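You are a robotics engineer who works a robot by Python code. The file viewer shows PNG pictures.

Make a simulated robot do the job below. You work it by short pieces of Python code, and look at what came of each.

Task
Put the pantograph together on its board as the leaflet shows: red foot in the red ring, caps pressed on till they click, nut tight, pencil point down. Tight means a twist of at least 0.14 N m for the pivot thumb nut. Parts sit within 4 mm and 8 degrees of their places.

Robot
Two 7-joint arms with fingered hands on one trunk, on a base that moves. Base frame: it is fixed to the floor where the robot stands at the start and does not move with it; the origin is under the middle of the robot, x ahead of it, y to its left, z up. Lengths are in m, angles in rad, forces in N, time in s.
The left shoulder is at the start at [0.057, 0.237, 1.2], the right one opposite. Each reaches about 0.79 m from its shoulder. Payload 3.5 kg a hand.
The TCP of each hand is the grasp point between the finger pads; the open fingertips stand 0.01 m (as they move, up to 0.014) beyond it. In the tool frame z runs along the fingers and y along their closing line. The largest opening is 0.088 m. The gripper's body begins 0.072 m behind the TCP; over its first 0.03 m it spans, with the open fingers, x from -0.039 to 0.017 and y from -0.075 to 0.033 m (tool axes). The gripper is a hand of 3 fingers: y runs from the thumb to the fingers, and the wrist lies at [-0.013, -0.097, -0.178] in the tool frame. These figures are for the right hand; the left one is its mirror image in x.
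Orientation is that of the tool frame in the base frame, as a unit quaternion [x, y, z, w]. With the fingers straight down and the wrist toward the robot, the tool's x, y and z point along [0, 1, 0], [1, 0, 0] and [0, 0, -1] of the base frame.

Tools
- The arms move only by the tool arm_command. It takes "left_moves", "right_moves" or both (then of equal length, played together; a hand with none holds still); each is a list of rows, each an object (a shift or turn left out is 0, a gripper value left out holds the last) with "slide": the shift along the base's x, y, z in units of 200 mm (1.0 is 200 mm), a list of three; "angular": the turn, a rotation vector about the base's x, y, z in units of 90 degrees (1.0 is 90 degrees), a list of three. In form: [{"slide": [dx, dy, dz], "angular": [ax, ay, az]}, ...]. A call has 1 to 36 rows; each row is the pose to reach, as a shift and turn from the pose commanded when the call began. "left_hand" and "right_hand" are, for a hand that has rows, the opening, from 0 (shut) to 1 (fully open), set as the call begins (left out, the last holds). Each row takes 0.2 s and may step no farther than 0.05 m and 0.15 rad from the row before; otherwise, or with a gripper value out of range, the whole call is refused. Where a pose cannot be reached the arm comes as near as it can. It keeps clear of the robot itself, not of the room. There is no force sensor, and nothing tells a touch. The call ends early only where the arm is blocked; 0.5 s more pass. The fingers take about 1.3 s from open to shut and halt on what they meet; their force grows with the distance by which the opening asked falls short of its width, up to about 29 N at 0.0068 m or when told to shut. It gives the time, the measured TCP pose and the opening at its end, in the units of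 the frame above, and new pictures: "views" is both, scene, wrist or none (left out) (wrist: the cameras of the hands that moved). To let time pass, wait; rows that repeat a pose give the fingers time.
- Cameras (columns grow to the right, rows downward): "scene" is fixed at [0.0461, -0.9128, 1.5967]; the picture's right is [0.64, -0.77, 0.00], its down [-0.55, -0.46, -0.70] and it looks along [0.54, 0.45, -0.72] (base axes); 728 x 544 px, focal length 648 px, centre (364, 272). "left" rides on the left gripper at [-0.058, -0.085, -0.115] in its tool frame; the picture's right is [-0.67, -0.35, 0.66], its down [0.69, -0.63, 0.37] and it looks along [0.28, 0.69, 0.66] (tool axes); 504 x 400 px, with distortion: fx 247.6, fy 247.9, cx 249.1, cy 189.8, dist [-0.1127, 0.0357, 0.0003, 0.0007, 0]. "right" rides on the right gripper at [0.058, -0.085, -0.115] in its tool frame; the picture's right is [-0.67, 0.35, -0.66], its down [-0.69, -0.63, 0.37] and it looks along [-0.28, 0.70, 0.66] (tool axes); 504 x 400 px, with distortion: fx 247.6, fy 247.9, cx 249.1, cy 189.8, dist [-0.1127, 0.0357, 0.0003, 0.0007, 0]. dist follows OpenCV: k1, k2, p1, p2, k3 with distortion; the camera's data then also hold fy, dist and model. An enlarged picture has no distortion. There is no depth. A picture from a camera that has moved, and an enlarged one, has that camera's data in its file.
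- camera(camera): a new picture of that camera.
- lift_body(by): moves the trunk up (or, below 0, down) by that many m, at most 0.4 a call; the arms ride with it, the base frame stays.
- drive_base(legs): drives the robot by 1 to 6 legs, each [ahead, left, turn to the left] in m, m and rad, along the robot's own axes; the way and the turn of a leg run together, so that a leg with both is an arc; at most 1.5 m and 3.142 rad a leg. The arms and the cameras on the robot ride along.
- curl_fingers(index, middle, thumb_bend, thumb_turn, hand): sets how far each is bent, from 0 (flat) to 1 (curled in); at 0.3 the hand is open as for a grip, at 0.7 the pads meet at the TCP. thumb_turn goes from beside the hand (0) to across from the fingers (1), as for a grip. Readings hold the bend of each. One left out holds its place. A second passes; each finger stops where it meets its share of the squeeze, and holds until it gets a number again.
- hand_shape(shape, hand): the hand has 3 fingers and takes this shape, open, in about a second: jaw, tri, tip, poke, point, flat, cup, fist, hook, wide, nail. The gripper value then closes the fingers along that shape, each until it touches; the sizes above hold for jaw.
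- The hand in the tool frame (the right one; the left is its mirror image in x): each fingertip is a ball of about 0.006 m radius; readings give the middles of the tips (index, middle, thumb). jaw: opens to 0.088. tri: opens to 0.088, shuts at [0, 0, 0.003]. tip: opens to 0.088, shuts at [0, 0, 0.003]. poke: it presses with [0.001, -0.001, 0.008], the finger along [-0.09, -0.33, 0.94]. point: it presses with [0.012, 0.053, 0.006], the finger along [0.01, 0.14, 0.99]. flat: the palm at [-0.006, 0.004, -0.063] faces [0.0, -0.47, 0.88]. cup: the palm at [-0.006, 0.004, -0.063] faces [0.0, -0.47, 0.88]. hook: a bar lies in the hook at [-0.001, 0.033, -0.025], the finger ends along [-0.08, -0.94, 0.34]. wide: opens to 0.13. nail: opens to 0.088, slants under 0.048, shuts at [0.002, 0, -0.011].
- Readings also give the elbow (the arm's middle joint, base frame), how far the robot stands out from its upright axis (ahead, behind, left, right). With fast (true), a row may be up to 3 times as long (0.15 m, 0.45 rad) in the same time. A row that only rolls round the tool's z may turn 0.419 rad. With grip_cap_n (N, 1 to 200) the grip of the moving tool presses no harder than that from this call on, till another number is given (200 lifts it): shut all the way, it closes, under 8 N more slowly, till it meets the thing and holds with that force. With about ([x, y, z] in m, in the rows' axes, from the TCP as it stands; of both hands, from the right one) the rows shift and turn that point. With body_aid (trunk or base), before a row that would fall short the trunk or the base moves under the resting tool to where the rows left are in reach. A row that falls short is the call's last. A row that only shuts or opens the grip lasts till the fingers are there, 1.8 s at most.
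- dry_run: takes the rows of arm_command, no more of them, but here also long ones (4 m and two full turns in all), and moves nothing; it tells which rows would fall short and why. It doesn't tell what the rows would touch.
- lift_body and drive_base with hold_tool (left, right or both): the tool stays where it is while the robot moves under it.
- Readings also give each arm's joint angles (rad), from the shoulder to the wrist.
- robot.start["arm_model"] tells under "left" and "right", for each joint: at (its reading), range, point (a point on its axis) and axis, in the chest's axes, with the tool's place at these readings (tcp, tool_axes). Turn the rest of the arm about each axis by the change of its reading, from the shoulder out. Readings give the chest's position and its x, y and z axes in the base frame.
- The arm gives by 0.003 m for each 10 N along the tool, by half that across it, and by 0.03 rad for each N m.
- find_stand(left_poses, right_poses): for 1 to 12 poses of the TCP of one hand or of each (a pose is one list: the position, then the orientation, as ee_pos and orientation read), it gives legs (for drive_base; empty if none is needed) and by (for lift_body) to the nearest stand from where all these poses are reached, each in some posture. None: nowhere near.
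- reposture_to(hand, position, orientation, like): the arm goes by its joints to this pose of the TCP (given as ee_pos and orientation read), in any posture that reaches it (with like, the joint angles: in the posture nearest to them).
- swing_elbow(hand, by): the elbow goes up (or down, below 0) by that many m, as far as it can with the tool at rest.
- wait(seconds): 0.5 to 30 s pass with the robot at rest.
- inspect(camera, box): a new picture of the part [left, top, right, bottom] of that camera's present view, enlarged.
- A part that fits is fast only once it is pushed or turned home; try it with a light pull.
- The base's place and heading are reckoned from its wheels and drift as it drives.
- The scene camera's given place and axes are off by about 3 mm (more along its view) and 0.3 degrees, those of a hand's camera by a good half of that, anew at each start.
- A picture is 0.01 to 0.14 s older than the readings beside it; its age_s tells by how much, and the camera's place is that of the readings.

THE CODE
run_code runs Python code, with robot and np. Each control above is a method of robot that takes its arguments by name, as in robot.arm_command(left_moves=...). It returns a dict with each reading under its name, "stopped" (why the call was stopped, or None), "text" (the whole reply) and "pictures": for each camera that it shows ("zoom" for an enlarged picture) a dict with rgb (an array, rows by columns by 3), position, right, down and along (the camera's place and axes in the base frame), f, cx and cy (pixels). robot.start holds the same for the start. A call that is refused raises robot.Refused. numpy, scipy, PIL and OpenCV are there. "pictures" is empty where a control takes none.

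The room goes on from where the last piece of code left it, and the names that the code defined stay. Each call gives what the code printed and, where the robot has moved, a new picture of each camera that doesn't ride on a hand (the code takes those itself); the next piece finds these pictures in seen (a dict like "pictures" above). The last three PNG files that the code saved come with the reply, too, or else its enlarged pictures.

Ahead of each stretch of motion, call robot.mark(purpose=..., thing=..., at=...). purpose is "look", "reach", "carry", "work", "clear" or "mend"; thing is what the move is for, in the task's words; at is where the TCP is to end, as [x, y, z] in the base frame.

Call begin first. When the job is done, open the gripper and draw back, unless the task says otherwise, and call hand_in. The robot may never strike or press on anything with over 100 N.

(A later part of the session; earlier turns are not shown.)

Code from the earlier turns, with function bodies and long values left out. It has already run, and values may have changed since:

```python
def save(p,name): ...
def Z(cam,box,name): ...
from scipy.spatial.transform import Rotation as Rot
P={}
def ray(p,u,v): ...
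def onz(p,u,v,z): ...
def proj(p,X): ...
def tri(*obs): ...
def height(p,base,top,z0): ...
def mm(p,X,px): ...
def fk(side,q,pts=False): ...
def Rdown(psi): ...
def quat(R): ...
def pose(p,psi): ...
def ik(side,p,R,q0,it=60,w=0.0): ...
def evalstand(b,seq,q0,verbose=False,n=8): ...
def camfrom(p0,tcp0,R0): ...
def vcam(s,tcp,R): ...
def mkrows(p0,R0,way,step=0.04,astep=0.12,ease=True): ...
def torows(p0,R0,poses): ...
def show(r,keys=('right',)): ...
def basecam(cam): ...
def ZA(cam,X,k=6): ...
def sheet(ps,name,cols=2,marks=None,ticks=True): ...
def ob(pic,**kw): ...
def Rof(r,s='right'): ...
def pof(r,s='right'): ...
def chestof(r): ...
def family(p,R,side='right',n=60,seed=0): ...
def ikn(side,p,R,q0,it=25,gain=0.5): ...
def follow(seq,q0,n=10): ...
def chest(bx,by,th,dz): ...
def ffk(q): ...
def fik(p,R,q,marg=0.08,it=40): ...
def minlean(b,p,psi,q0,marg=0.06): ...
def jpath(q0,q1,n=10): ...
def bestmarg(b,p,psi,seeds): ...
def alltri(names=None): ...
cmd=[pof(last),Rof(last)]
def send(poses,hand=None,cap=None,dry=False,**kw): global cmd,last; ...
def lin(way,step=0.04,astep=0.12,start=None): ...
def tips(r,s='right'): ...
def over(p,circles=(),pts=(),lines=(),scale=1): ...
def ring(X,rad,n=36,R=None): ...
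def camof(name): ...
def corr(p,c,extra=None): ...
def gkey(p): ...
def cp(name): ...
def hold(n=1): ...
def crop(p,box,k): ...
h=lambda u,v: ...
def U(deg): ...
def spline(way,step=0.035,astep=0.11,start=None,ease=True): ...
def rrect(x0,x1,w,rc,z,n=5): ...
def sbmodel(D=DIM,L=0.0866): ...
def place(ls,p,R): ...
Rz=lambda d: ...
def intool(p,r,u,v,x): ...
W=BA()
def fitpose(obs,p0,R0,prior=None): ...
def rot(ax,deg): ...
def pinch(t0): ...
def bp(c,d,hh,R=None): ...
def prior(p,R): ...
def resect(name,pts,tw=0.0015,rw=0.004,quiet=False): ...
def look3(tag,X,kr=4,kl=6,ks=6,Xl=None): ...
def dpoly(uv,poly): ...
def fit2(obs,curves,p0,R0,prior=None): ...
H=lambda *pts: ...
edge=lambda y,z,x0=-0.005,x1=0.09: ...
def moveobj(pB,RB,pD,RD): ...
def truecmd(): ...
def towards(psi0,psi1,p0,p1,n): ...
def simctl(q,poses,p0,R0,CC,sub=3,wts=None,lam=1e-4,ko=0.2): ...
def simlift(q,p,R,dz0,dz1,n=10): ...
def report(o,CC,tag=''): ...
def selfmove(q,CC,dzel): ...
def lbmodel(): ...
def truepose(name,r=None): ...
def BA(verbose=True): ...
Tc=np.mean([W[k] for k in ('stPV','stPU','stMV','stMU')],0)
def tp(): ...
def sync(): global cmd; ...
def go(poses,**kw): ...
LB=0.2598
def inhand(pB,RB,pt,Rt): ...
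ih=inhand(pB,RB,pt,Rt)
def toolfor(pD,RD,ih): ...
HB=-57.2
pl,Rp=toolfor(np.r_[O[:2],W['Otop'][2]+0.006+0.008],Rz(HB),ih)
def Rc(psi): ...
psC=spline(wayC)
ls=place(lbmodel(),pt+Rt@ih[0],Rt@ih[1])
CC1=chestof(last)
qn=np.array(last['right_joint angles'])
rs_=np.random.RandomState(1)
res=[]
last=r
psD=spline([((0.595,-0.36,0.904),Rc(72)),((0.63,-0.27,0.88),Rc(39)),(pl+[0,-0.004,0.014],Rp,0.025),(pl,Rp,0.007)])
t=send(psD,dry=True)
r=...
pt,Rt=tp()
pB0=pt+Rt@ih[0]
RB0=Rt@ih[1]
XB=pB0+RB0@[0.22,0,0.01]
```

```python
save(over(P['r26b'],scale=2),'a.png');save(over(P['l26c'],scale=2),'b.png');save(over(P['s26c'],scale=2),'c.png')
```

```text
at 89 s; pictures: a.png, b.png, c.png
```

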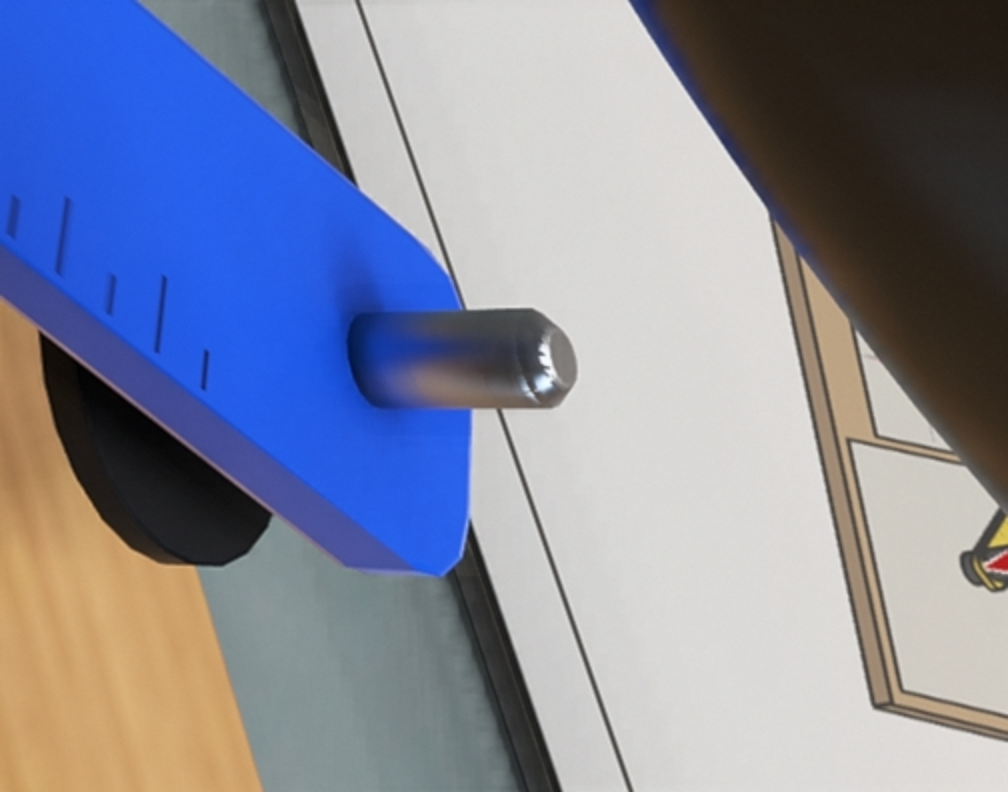

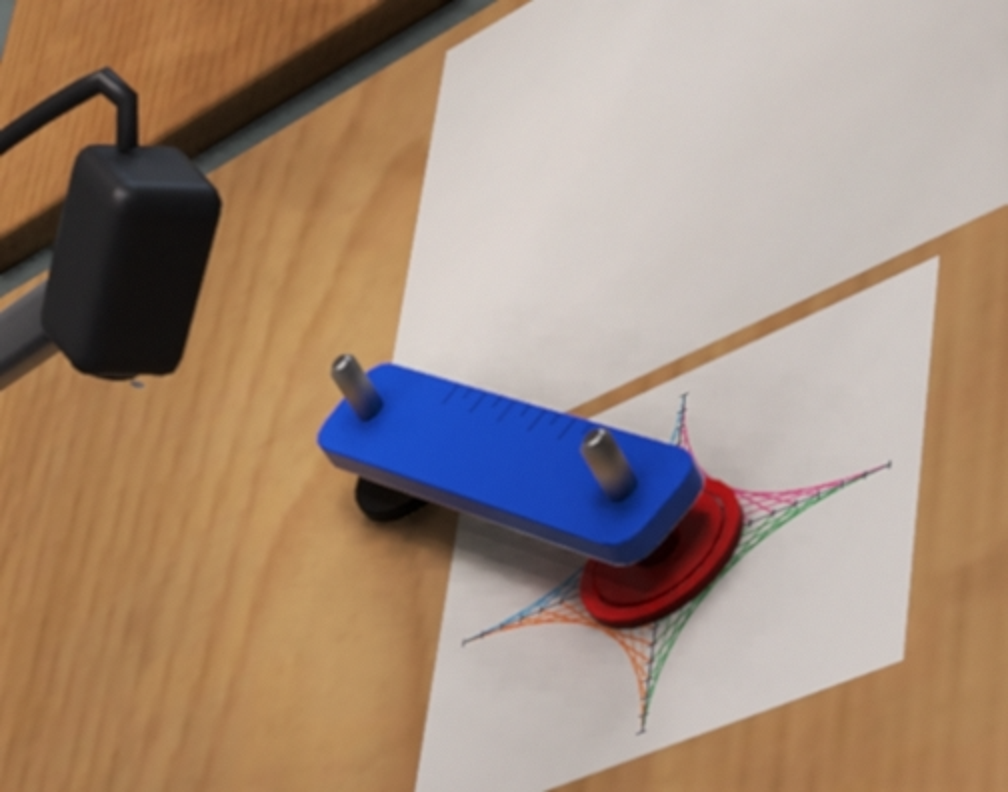

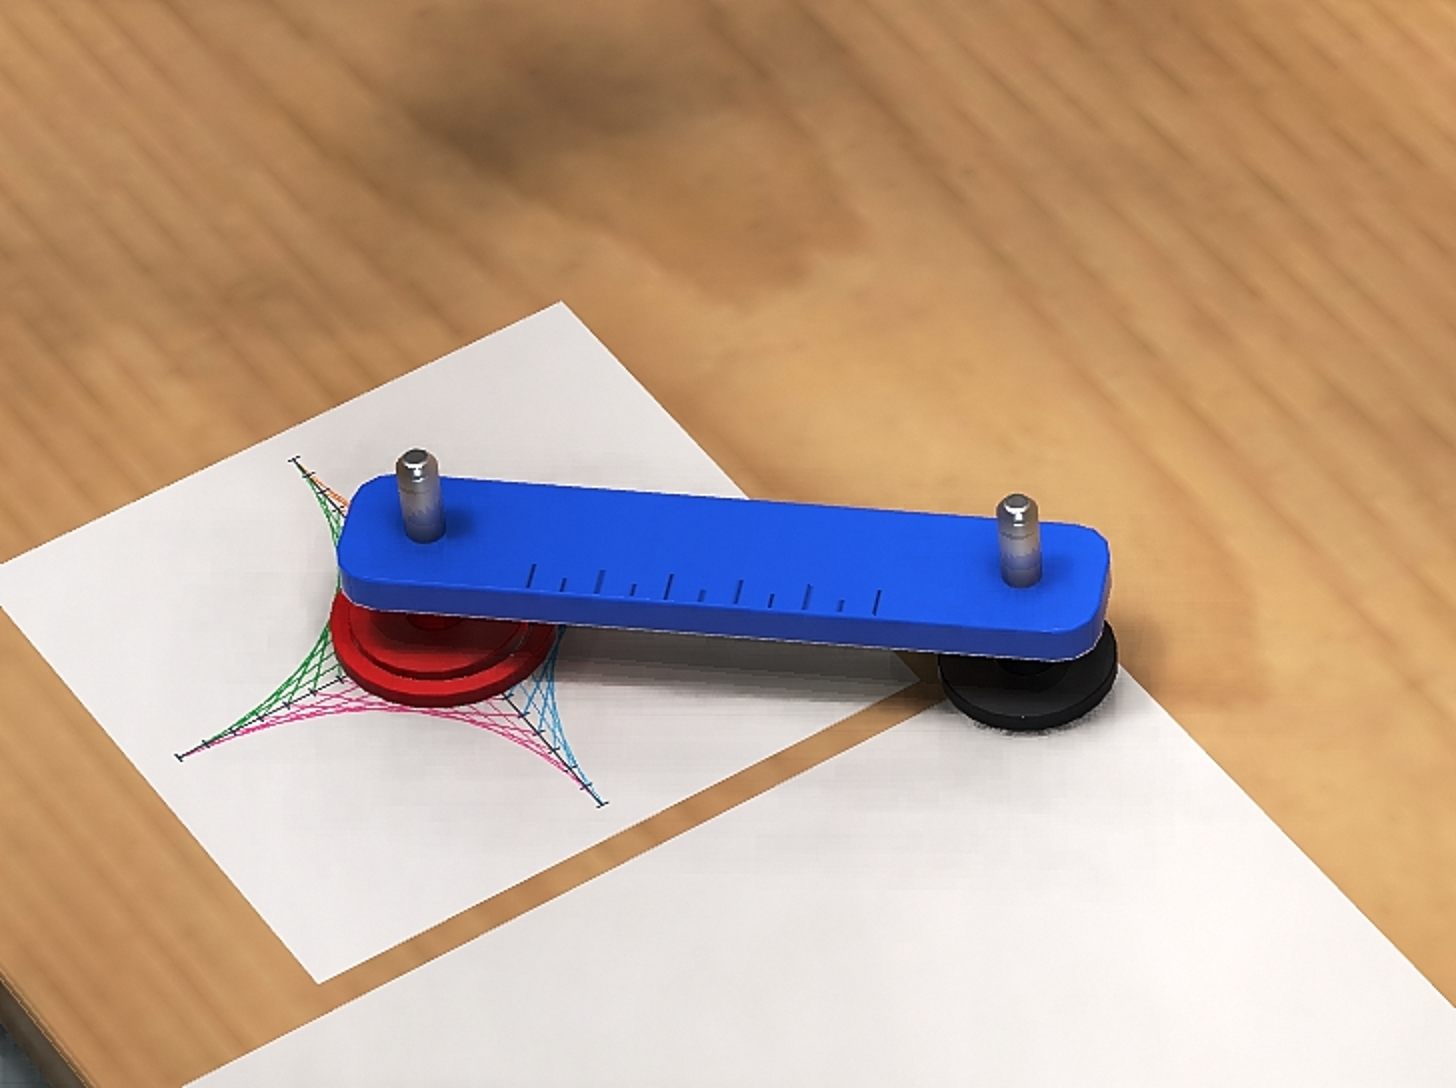

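```python
resect('l26',{'l26':dict(Osh=h(556,479)),'l26c':dict(stPU=h(464,642),stPV=h(641,733),stMU=h(890,464),stMV=h(685,395),pd=h(903,660),pc=h(939,256))},tw=0.0007)
W['Tp'],e=tri((cp('l26c'),*h(594,437)),(cp('s26c'),*h(416,457))); W['Cp'],e2_=tri((cp('l26c'),*h(341,362)),(cp('s26c'),*h(1017,502))); print(W['Tp'],W['Cp'],e,e2_)
hO,e=tri((cp('l26'),*h(492,335)),(cp('s26'),*h(728,534)),(cp('r26'),*h(168,362)));print('hole',hO,e, tri((cp('l26'),*h(492,335)),(cp('s26'),*h(728,534))))
hA,e=tri((cp('l26b'),*h(589,492)),(cp('s26b'),*h(425,497)));print('A',hA,e)
hB,e=tri((cp('r26b'),*h(562,356)),(cp('s26b'),*h(979,514)));print('B',hB,e,np.linalg.norm(hB-hA),np.linalg.norm((hB-hO)[:2]))
obs=[('l26',(0,0,0),h(492,335)),('s26',(0,0,0),h(728,534)),('l26b',(0.1732,0,0.014),h(589,492)),('s26b',(0.1732,0,0.014),h(425,497)),('r26b',(LB,0,0.014),h(562,356)),('s26b',(LB,0,0.014),h(979,514))]
curves=[('r26b',ring((LB,0,0),0.003),H((349,350),(358,316),(375,406))),('s26b',ring((LB,0,0),0.003),H((965,582),(984,597),(1003,582))),('s26b',ring((0.1732,0,0),0.003),H((415,565),(434,579),(453,565)))]
pB,RB=fit2(obs,curves,pB0,RB0); inhand(pB,RB,pt,Rt)
print('hole vs post',(pB-W['Otop'])*1000)
O=W['Otop']
for hb in (-57.6,-57.4,-57.2,-57.0,-56.8): print(hb,np.linalg.norm((O+U(hb)*0.1732-W['Tp'])[:2]).round(4),np.linalg.norm((O+U(hb)*LB-W['Cp'])[:2]).round(4))
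```

```text
resect [-0.1 -0.1  0.2  0.3  0.4 -0.6 -0.2  0.7 -0.2  0.   0.1  0.1 -0.1 -0.4] [ 0.1 -0.1  0. ] [ 0.06  0.07 -0.01]
[ 0.5491 -0.2775  0.8298] [ 0.5972 -0.3495  0.8298] [0.0002, 0.0002] [0.0003, 0.0003]
hole [ 0.6013 -0.0534  0.8383] [0.0002, 0.0006, 0.0006] (array([ 0.6009, -0.0532,  0.8386]), [0.0003, 0.0003])
A [ 0.6997 -0.1947  0.8569] [0.0003, 0.0003]
B [ 0.7495 -0.2656  0.8591] [0.0004, 0.0004] 0.08669760021776189 0.2588491827858461
res [ 0.9  0.4 -0.2 -1.4 -0.8 -0.1 -0.4  1.   0.5 -0.7 -0.4  1.9  1.2 -0.   0.9  0.7 -1.7  1.1  0.6 -1.1  0.3]
pose [ 0.6009 -0.053   0.8388] yaw,pitch,roll [-54.98  -1.35   1.8 ]
in hand: origin [ 0.149  -0.0041  0.0071] x axis [-0.9981  0.0248 -0.0565] z axis [ 0.0566  0.0037 -0.9984]
hole vs post [-5.3554 -7.8215 10.3698]
-57.6 0.1729 0.1708
-57.4 0.1735 0.1717
-57.2 0.1741 0.1726
-57.0 0.1747 0.1735
-56.8 0.1753 0.1745
at 89 s; pictures: none, as the robot has not moved
```

```python
HB=-57.15
def Rypr(y,p=0,r=0): return Rot.from_euler('ZYX',[y,p,r],degrees=True).as_matrix()
def delta(pB,RB,pD,RD,pt,Rt):
    """new commanded pose that applies to the command the motion which takes the thing to its goal"""
    D=RD@RB.T; pn=np.array(pD)+D@(pt-pB); return cmd[0]+(pn-pt),D@cmd[1]
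t=delta(pB,RB,O+[0,0,0.009],Rypr(HB,-0.4,0.5),pt,Rt)
r=go(lin([t],step=0.004)+[t])
def lookLB(tag):
    global pt,Rt
    pt,Rt=tp(); X=W['Otop']+[0,0,-0.003]; XB=np.r_[(O+U(HB)*0.22)[:2],pt[2]+0.01]
    P['l'+tag]=ZA('left',X,6);P['s'+tag]=ZA('scene',X,6);P['s'+tag+'b']=ZA('scene',XB,6);P['r'+tag+'b']=ZA('right',XB+U(HB)*0.04,6);P['l'+tag+'b']=ZA('left',XB,6);P['r'+tag]=ZA('right',X,4)
    A=[over(crop(P['l'+tag],(152,98,352,298),2)),over(crop(P['s'+tag],(264,172,464,372),2))]
    save(over(P['l'+tag],scale=2),'a.png');save(over(P['s'+tag],scale=1),'b.png');sheet([P['s'+tag+'b'],P['r'+tag+'b']],'c.png')
lookLB('27')
```

```text
t 89.4 stopped None
right [ 0.6861 -0.1675  0.8368] psi 31.93 zaxis [-0.0115  0.0453 -0.9989] w 0.0184 q [ 2.04  0.18 -2.48  1.37  0.58 -0.19  2.35] elbow [0.4839, -0.3641, 1.2408]
  err mm [-0.8 -1.  -0.6] deg [-0.27 -0.07  0.22]
  true [ 0.6872 -0.1682  0.8388] err mm [ 0.2 -1.7  1.4] deg [-0.26 -0.06  0.17] tips [[0.0049, 0.0149, 0.0028], [-0.009, 0.0153, 0.0027], [0.0, -0.0164, 0.0034]]
c.png tile 728 544
at 89 s; pictures: scene, a.png, b.png, c.png
```

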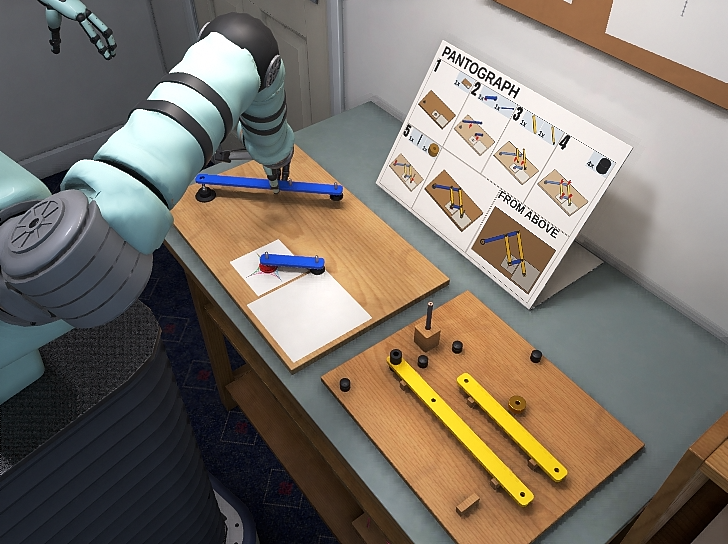

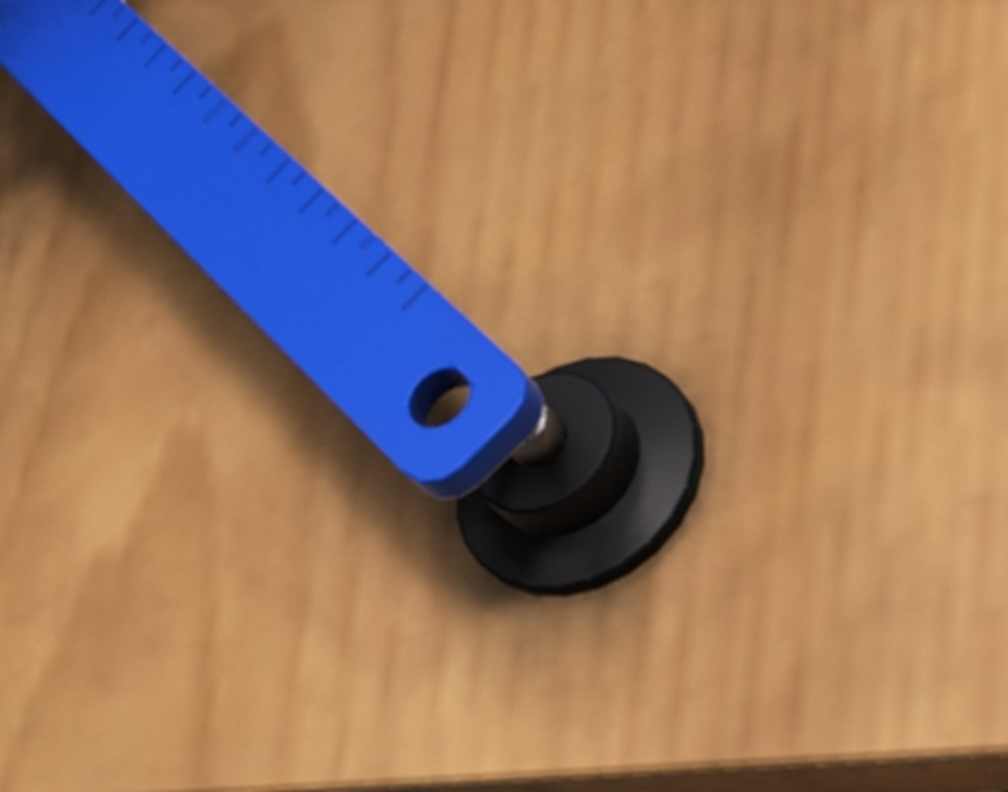

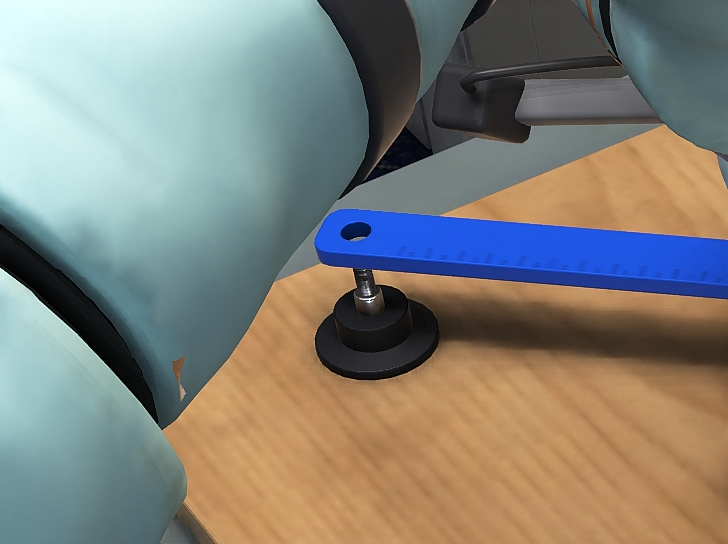

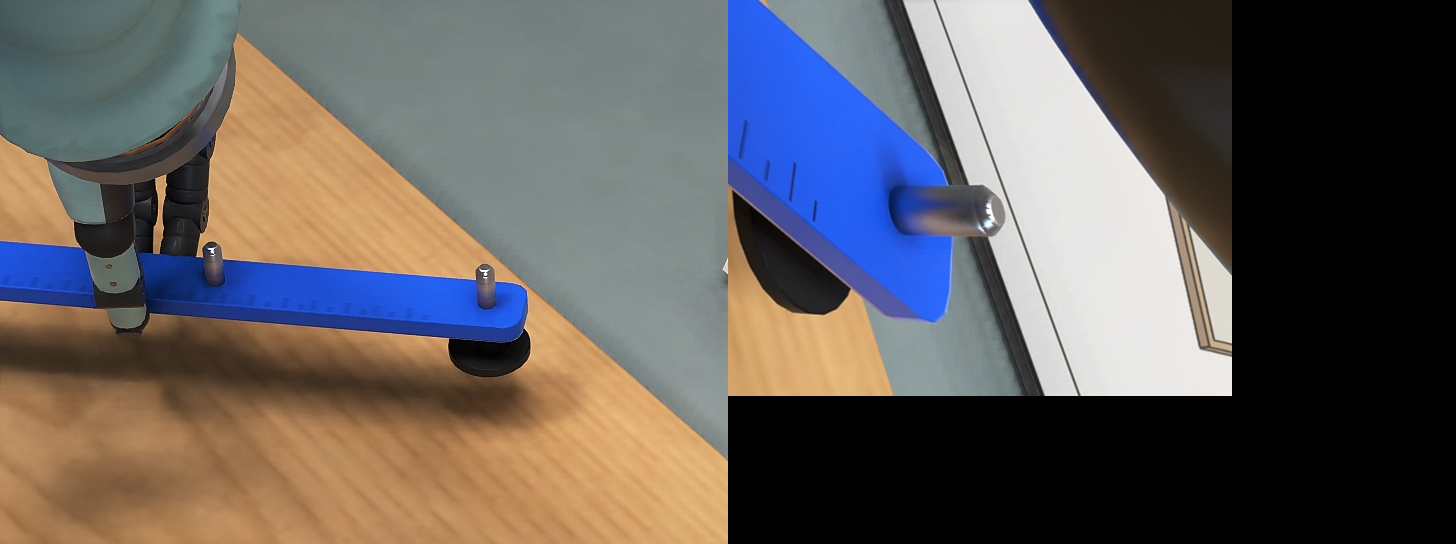

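```python
resect('l27',dict(Osh=h(543.5,443)),tw=0.0007)
hO,e=tri((cp('l27'),*h(439,397)),(cp('s27'),356,231));print('hole',hO,e,(hO-O)*1000)
hB,e=tri((cp('r27b'),998-728,211),(cp('s27b'),484.5,268));print('B',hB,e,np.linalg.norm((hB-hO)[:2]),np.degrees(np.arctan2(*(hB-hO)[[1,0]])),hB[2]-0.014-hO[2])
```

```text
resect [ 0.  -0.1] [ 0.1 -0.1 -0. ] [ 0.08  0.07 -0.02]
hole [ 0.61   -0.041   0.8365] [0.0001, 0.0001] [3.7511 4.1949 8.08  ]
B [ 0.7445 -0.2632  0.8549] [0.0002, 0.0002] 0.25976060968738984 -58.80794237300008 0.004420643051094353
at 89 s; pictures: none, as the robot has not moved
```

```python
d=O-hO; d[2]=-0.0005
r=go([(cmd[0]+d*0.5,cmd[1]),(cmd[0]+d,cmd[1])])
lookLB('28')
```

```text
t 90.2 stopped None
right [ 0.6826 -0.1727  0.8381] psi 31.93 zaxis [-0.0115  0.0453 -0.9989] w 0.0184 q [ 2.03  0.21 -2.44  1.4   0.63 -0.22  2.26] elbow [0.4834, -0.3724, 1.2413]
  err mm [-0.6 -2.   1.2] deg [-0.27 -0.07  0.22]
  true [ 0.6836 -0.1724  0.8371] err mm [ 0.5 -1.6  0.2] deg [-0.23 -0.14  0.21] tips [[0.0049, 0.0149, 0.0028], [-0.009, 0.0153, 0.0027], [0.0, -0.0164, 0.0034]]
c.png tile 728 544
at 90 s; pictures: scene, a.png, b.png, c.png
```

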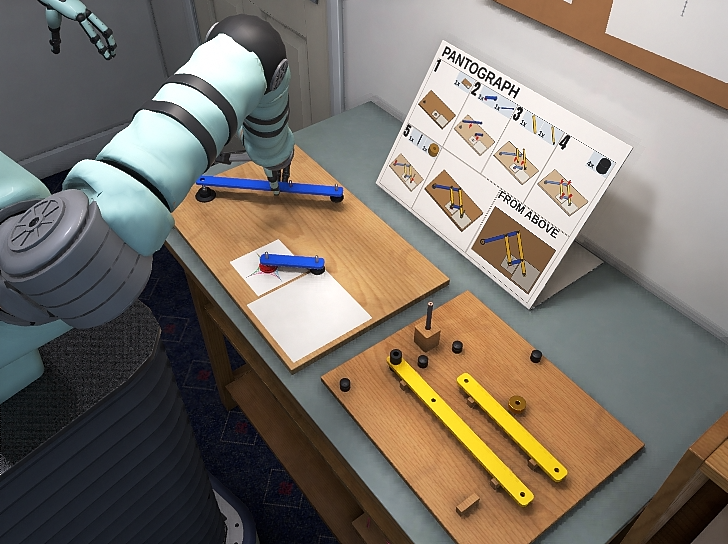

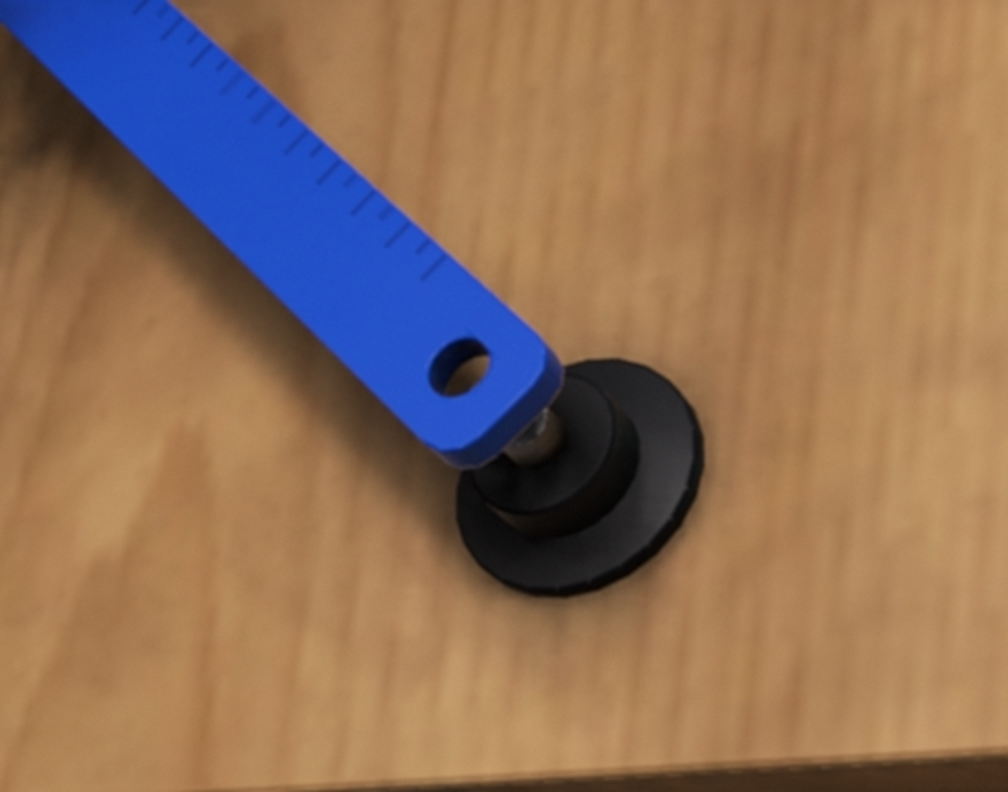

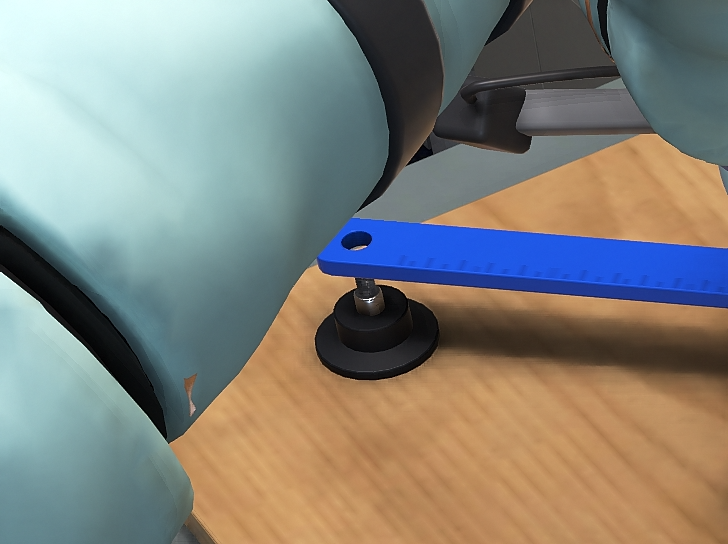

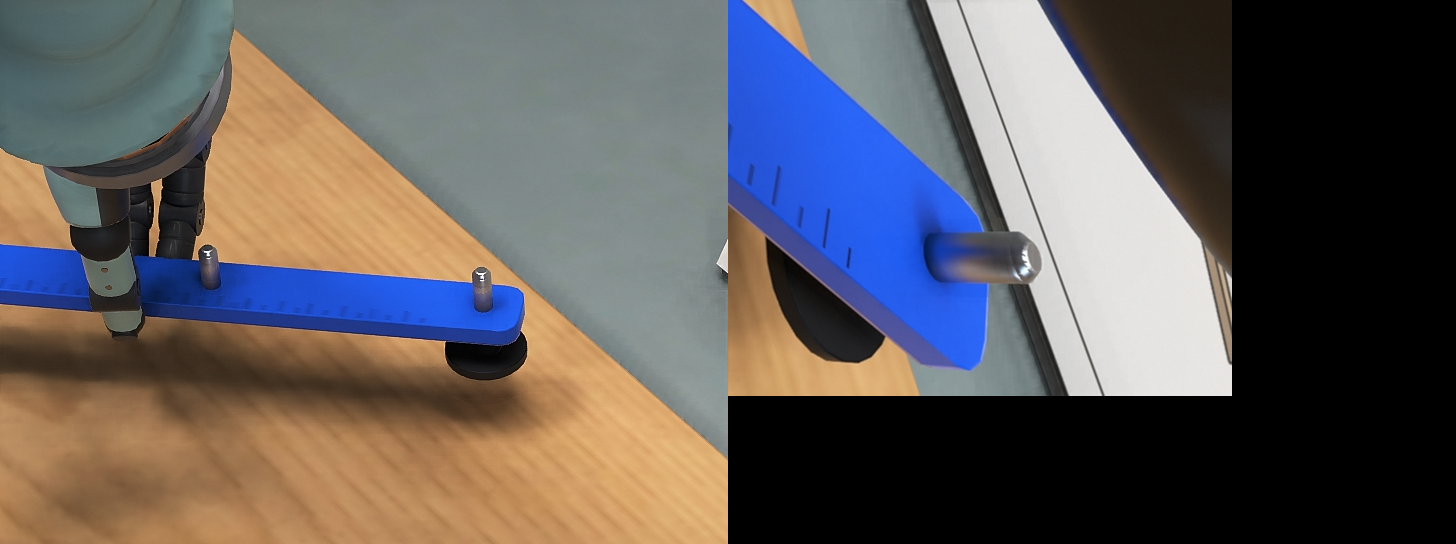

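```python
resect('l28',dict(Osh=h(543,444.5)),tw=0.0007)
hO,e=tri((cp('l28'),*h(460,367)),(cp('s28'),357,240.5));print('hole',hO,e,(hO-O)*1000)
hB,e=tri((cp('r28b'),1034-728,258),(cp('s28b'),481.5,271));print('B',hB,e,np.linalg.norm((hB-hO)[:2]),np.degrees(np.arctan2(*(hB-hO)[[1,0]])),hB[2]-0.014-hO[2])
d=O-hO; d[2]=0
if np.linalg.norm(d)<0.0018:
    robot.mark(purpose='carry',thing='long blue bar onto the pivot post',at=(pt+d-[0,0,0.02]).tolist())
    r=go([(cmd[0]+d+[0,0,-z],cmd[1]) for z in (0.002,0.005,0.008,0.011)])
    lookLB('29')
```

```text
resect [ 0.1 -0.1] [ 0.1 -0.1 -0. ] [ 0.09  0.08 -0.02]
hole [ 0.6066 -0.0451  0.8364] [0.0003, 0.0003] [0.3282 0.0586 8.012 ]
B [ 0.7412 -0.267   0.8542] [0.0007, 0.0007] 0.25955506495964986 -58.74114084530239 0.003751136416057399
t 91.4 stopped None
right [ 0.6829 -0.1732  0.8263] psi 31.93 zaxis [-0.0115  0.0453 -0.9989] w 0.0184 q [ 1.96  0.23 -2.39  1.36  0.73 -0.26  2.11] elbow [0.4878, -0.379, 1.229]
  err mm [ 0.1 -2.4  0.4] deg [-0.27 -0.07  0.22]
  true [ 0.6833 -0.1734  0.8265] err mm [ 0.4 -2.6  0.6] deg [-0.25 -0.15  0.15] tips [[0.0049, 0.0149, 0.0028], [-0.009, 0.0153, 0.0027], [0.0, -0.0164, 0.0034]]
c.png tile 728 544
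at 91 s; pictures: scene, a.png, b.png, c.png
```

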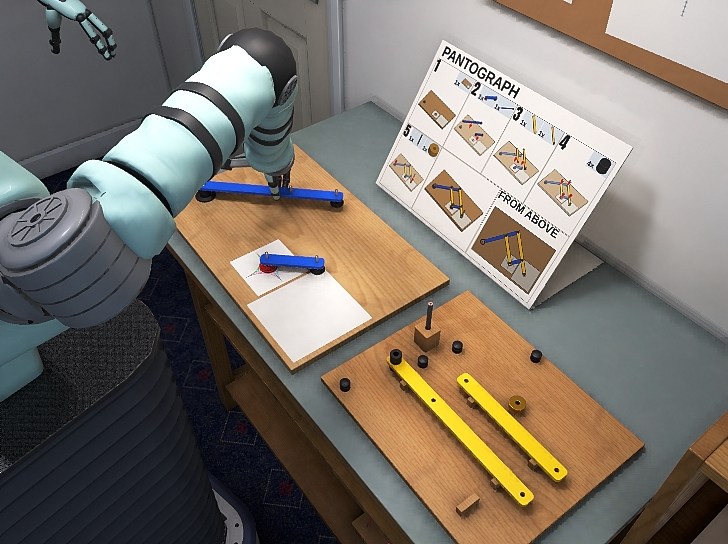

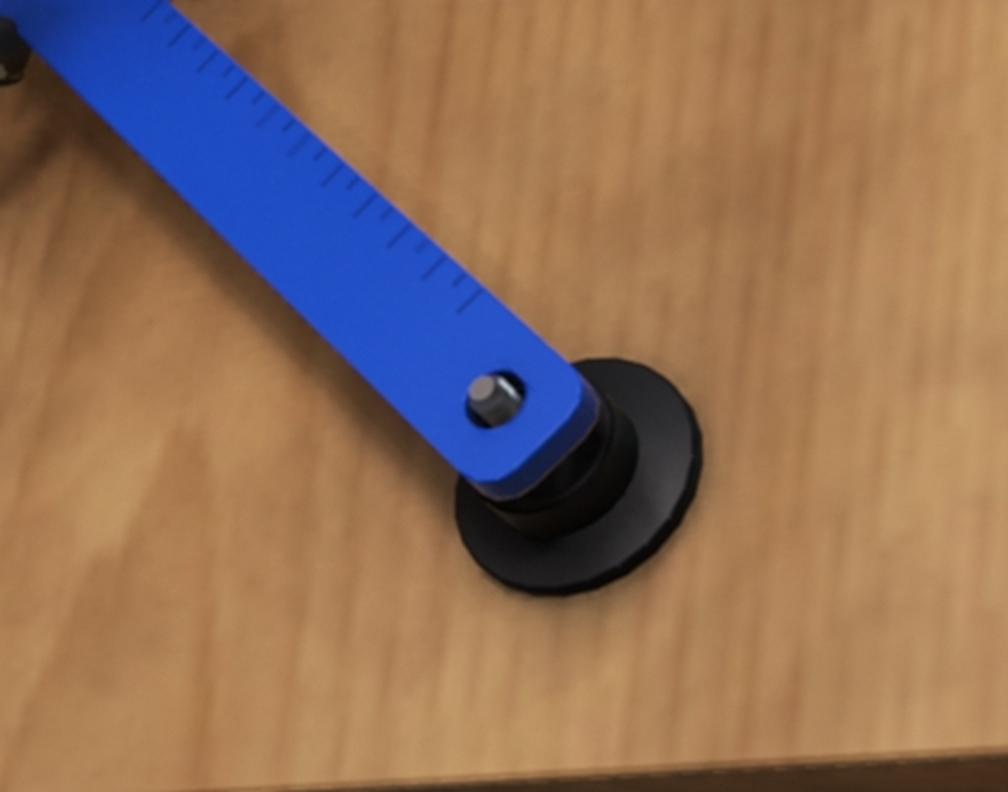

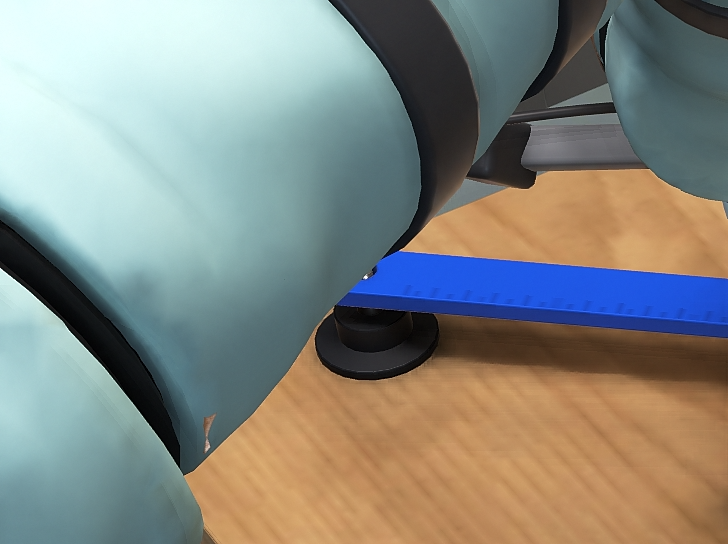

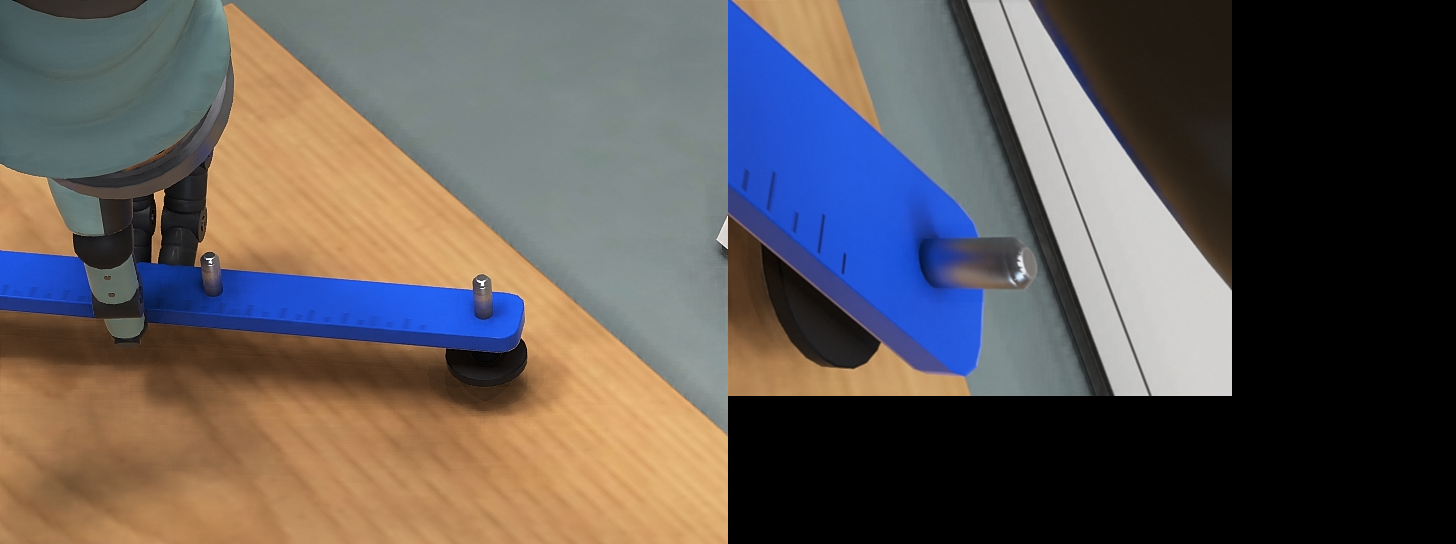

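```python
def about(c,deg,dz=0,base=None):
    b=base or cmd; D=Rz(deg); c=np.r_[c[:2],0]+np.r_[(b[0]-pt)[:2],0]; return (c+D@(b[0]-c)+[0,0,dz],D@b[1])
poses=[about(O,a,-z) for a,z in [(0,0.003),(0,0.0055),(0.5,0.0075),(1.1,0.009),(1.55,0.0102)]]
r=go(poses)
lookLB('30')
```

```text
t 92.7 stopped None
right [ 0.6872 -0.1704  0.8175] psi 33.01 zaxis [-0.0156  0.0426 -0.999 ] w 0.0184 q [ 1.93  0.22 -2.38  1.32  0.77 -0.24  2.03] elbow [0.4915, -0.3831, 1.2162]
  err mm [ 0.9 -1.7  1.8] deg [-0.41  0.11 -0.25]
  true [ 0.6873 -0.1689  0.8171] err mm [ 1.  -0.2  1.4] deg [-0.37 -0.1  -0.29] tips [[0.0049, 0.0149, 0.0028], [-0.009, 0.0153, 0.0027], [0.0, -0.0164, 0.0034]]
c.png tile 728 544
at 93 s; pictures: scene, a.png, b.png, c.png
```

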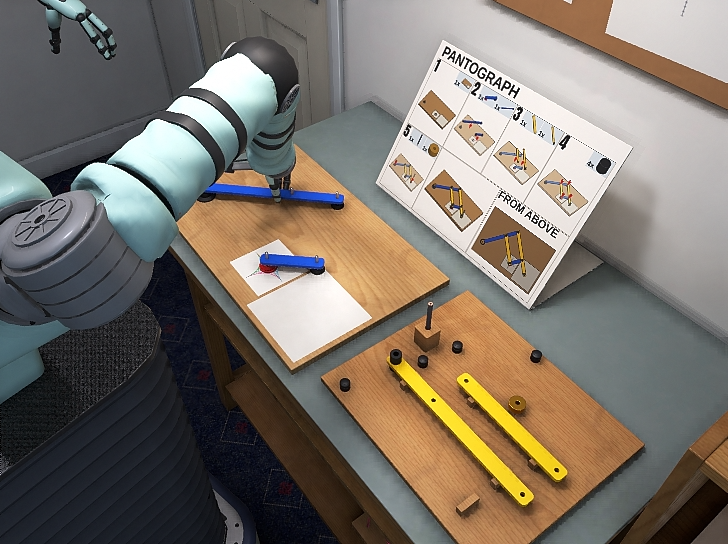

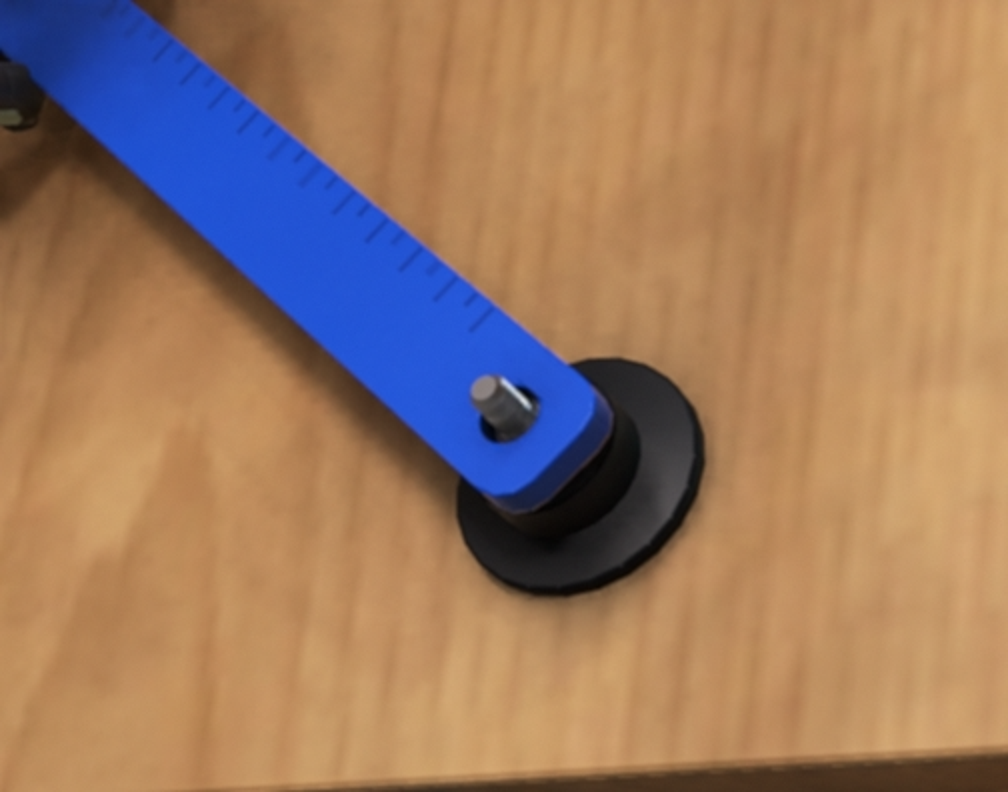

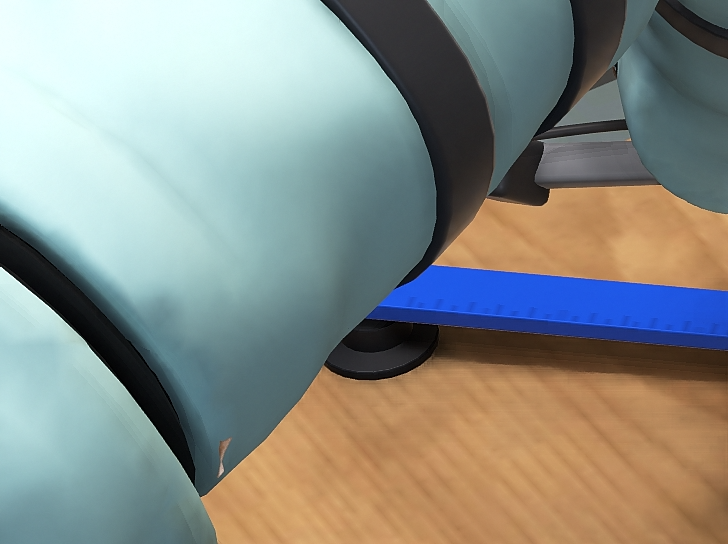

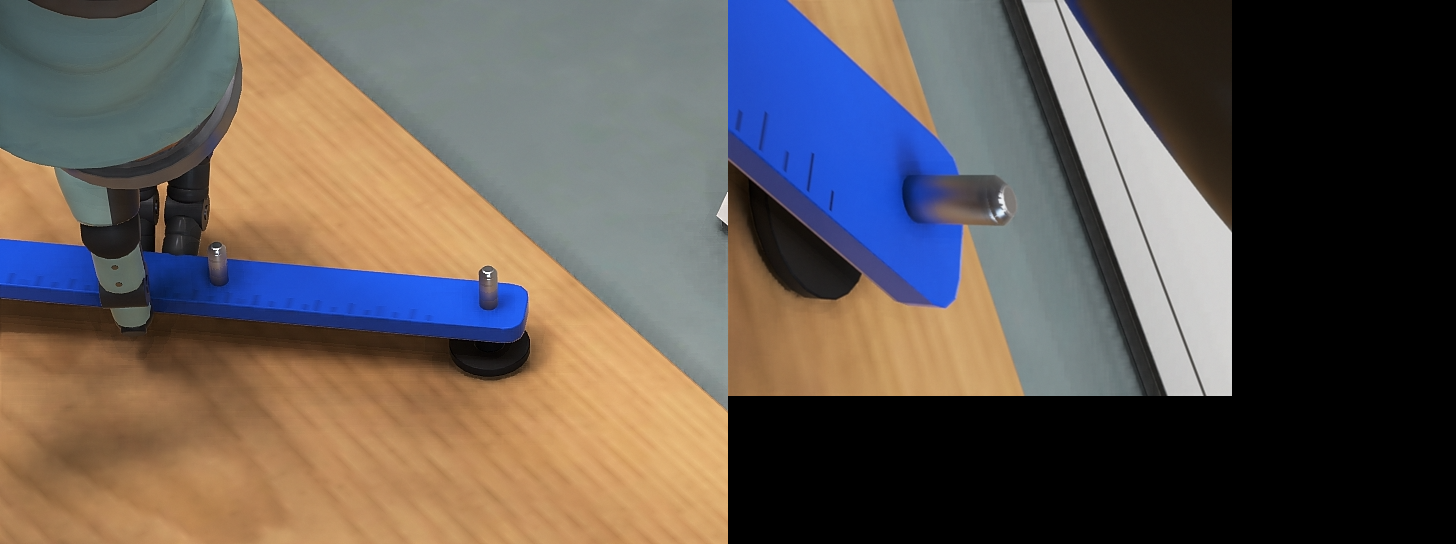

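```python
resect('l30',dict(Osh=h(544,444)),tw=0.0007)
hB,e=tri((cp('r30b'),1009-728,199),(cp('s30b'),487.5,269.5));print('B',hB,e,np.linalg.norm((hB-O)[:2]),np.degrees(np.arctan2(*(hB-O)[[1,0]])))
for z in (0.8196,0.8206,0.8216): print(z,(onz(cp('l30'),*h(510,413),z)-O)*1000)
save(over(cp('r30'),lines=[ring(O,0.002),ring(O-[0,0,0.008],0.003)],scale=2),'a.png')
P['l30z']=crop(P['l30'],(215,170,315,270),8); save(over(cp('l30z'),lines=[ring(O,0.002),ring(O-[0,0,0.0078],0.005)]),'b.png')
```

```text
resect [ 0.  -0.1] [ 0.1 -0.1 -0. ] [ 0.09  0.06 -0.02]
B [ 0.7482 -0.2625  0.8301] [0.0001, 0.0001] 0.2596202935099481 -56.83979400962219
0.8196 [ 0.6526 -0.752  -8.8214]
0.8206 [ 0.225  -0.0499 -7.8214]
0.8216 [-0.2026  0.6522 -6.8214]
at 93 s; pictures: a.png, b.png
```

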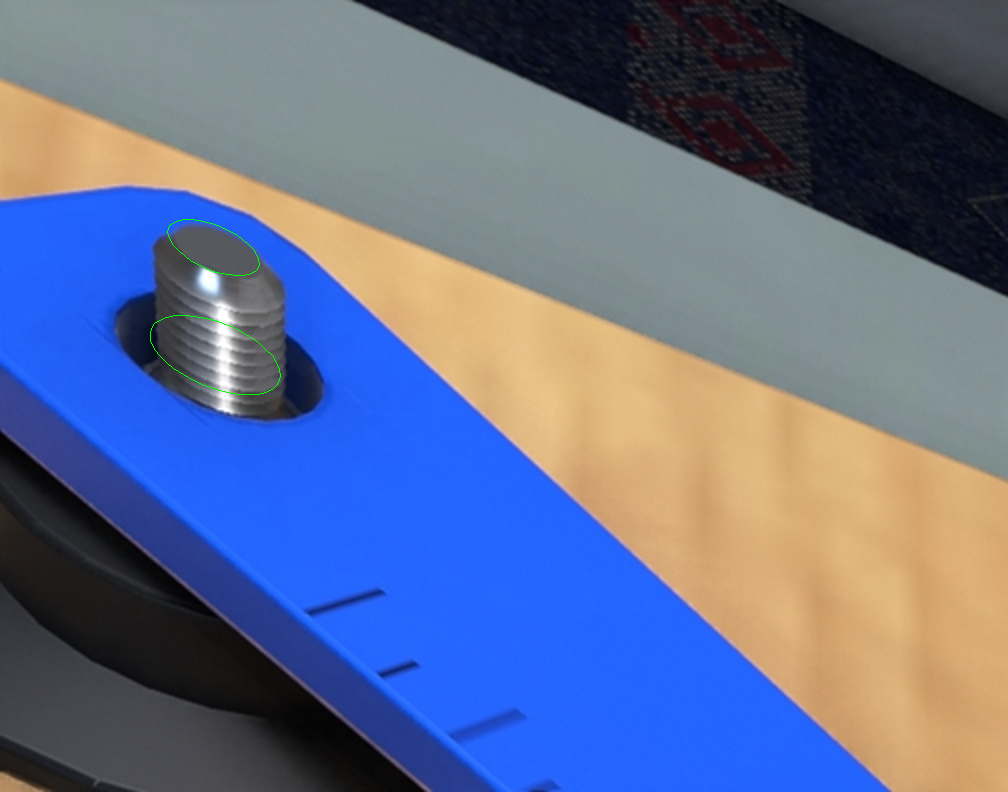

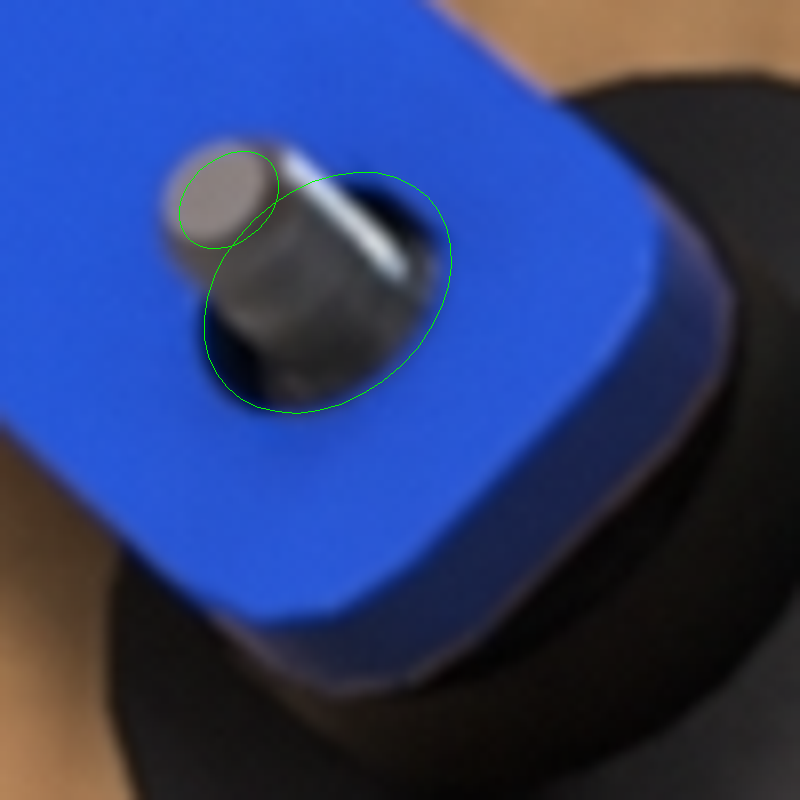

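```python
poses=[about(O,a,-z) for a,z in [(-0.1,0.001),(-0.2,0.002),(-0.28,0.003)]]
r=go(poses)
lookLB('31'); save(over(cp('r31'),scale=1),'b.png')
```

```text
t 93.4 stopped None
right [ 0.6868 -0.1698  0.8141] psi 33.01 zaxis [-0.0119  0.0451 -0.9989] w 0.0184 q [ 1.92  0.22 -2.38  1.32  0.77 -0.24  2.03] elbow [0.4923, -0.3843, 1.2135]
  err mm [ 1.1 -0.7  1.4] deg [-0.26 -0.1   0.03]
  true [ 0.6866 -0.1696  0.8139] err mm [ 1.  -0.6  1.2] deg [-0.28 -0.06 -0.02] tips [[0.0049, 0.0149, 0.0028], [-0.009, 0.0153, 0.0027], [0.0006, -0.0145, 0.0033]]
c.png tile 728 544
at 93 s; pictures: scene, a.png, c.png, b.png
```

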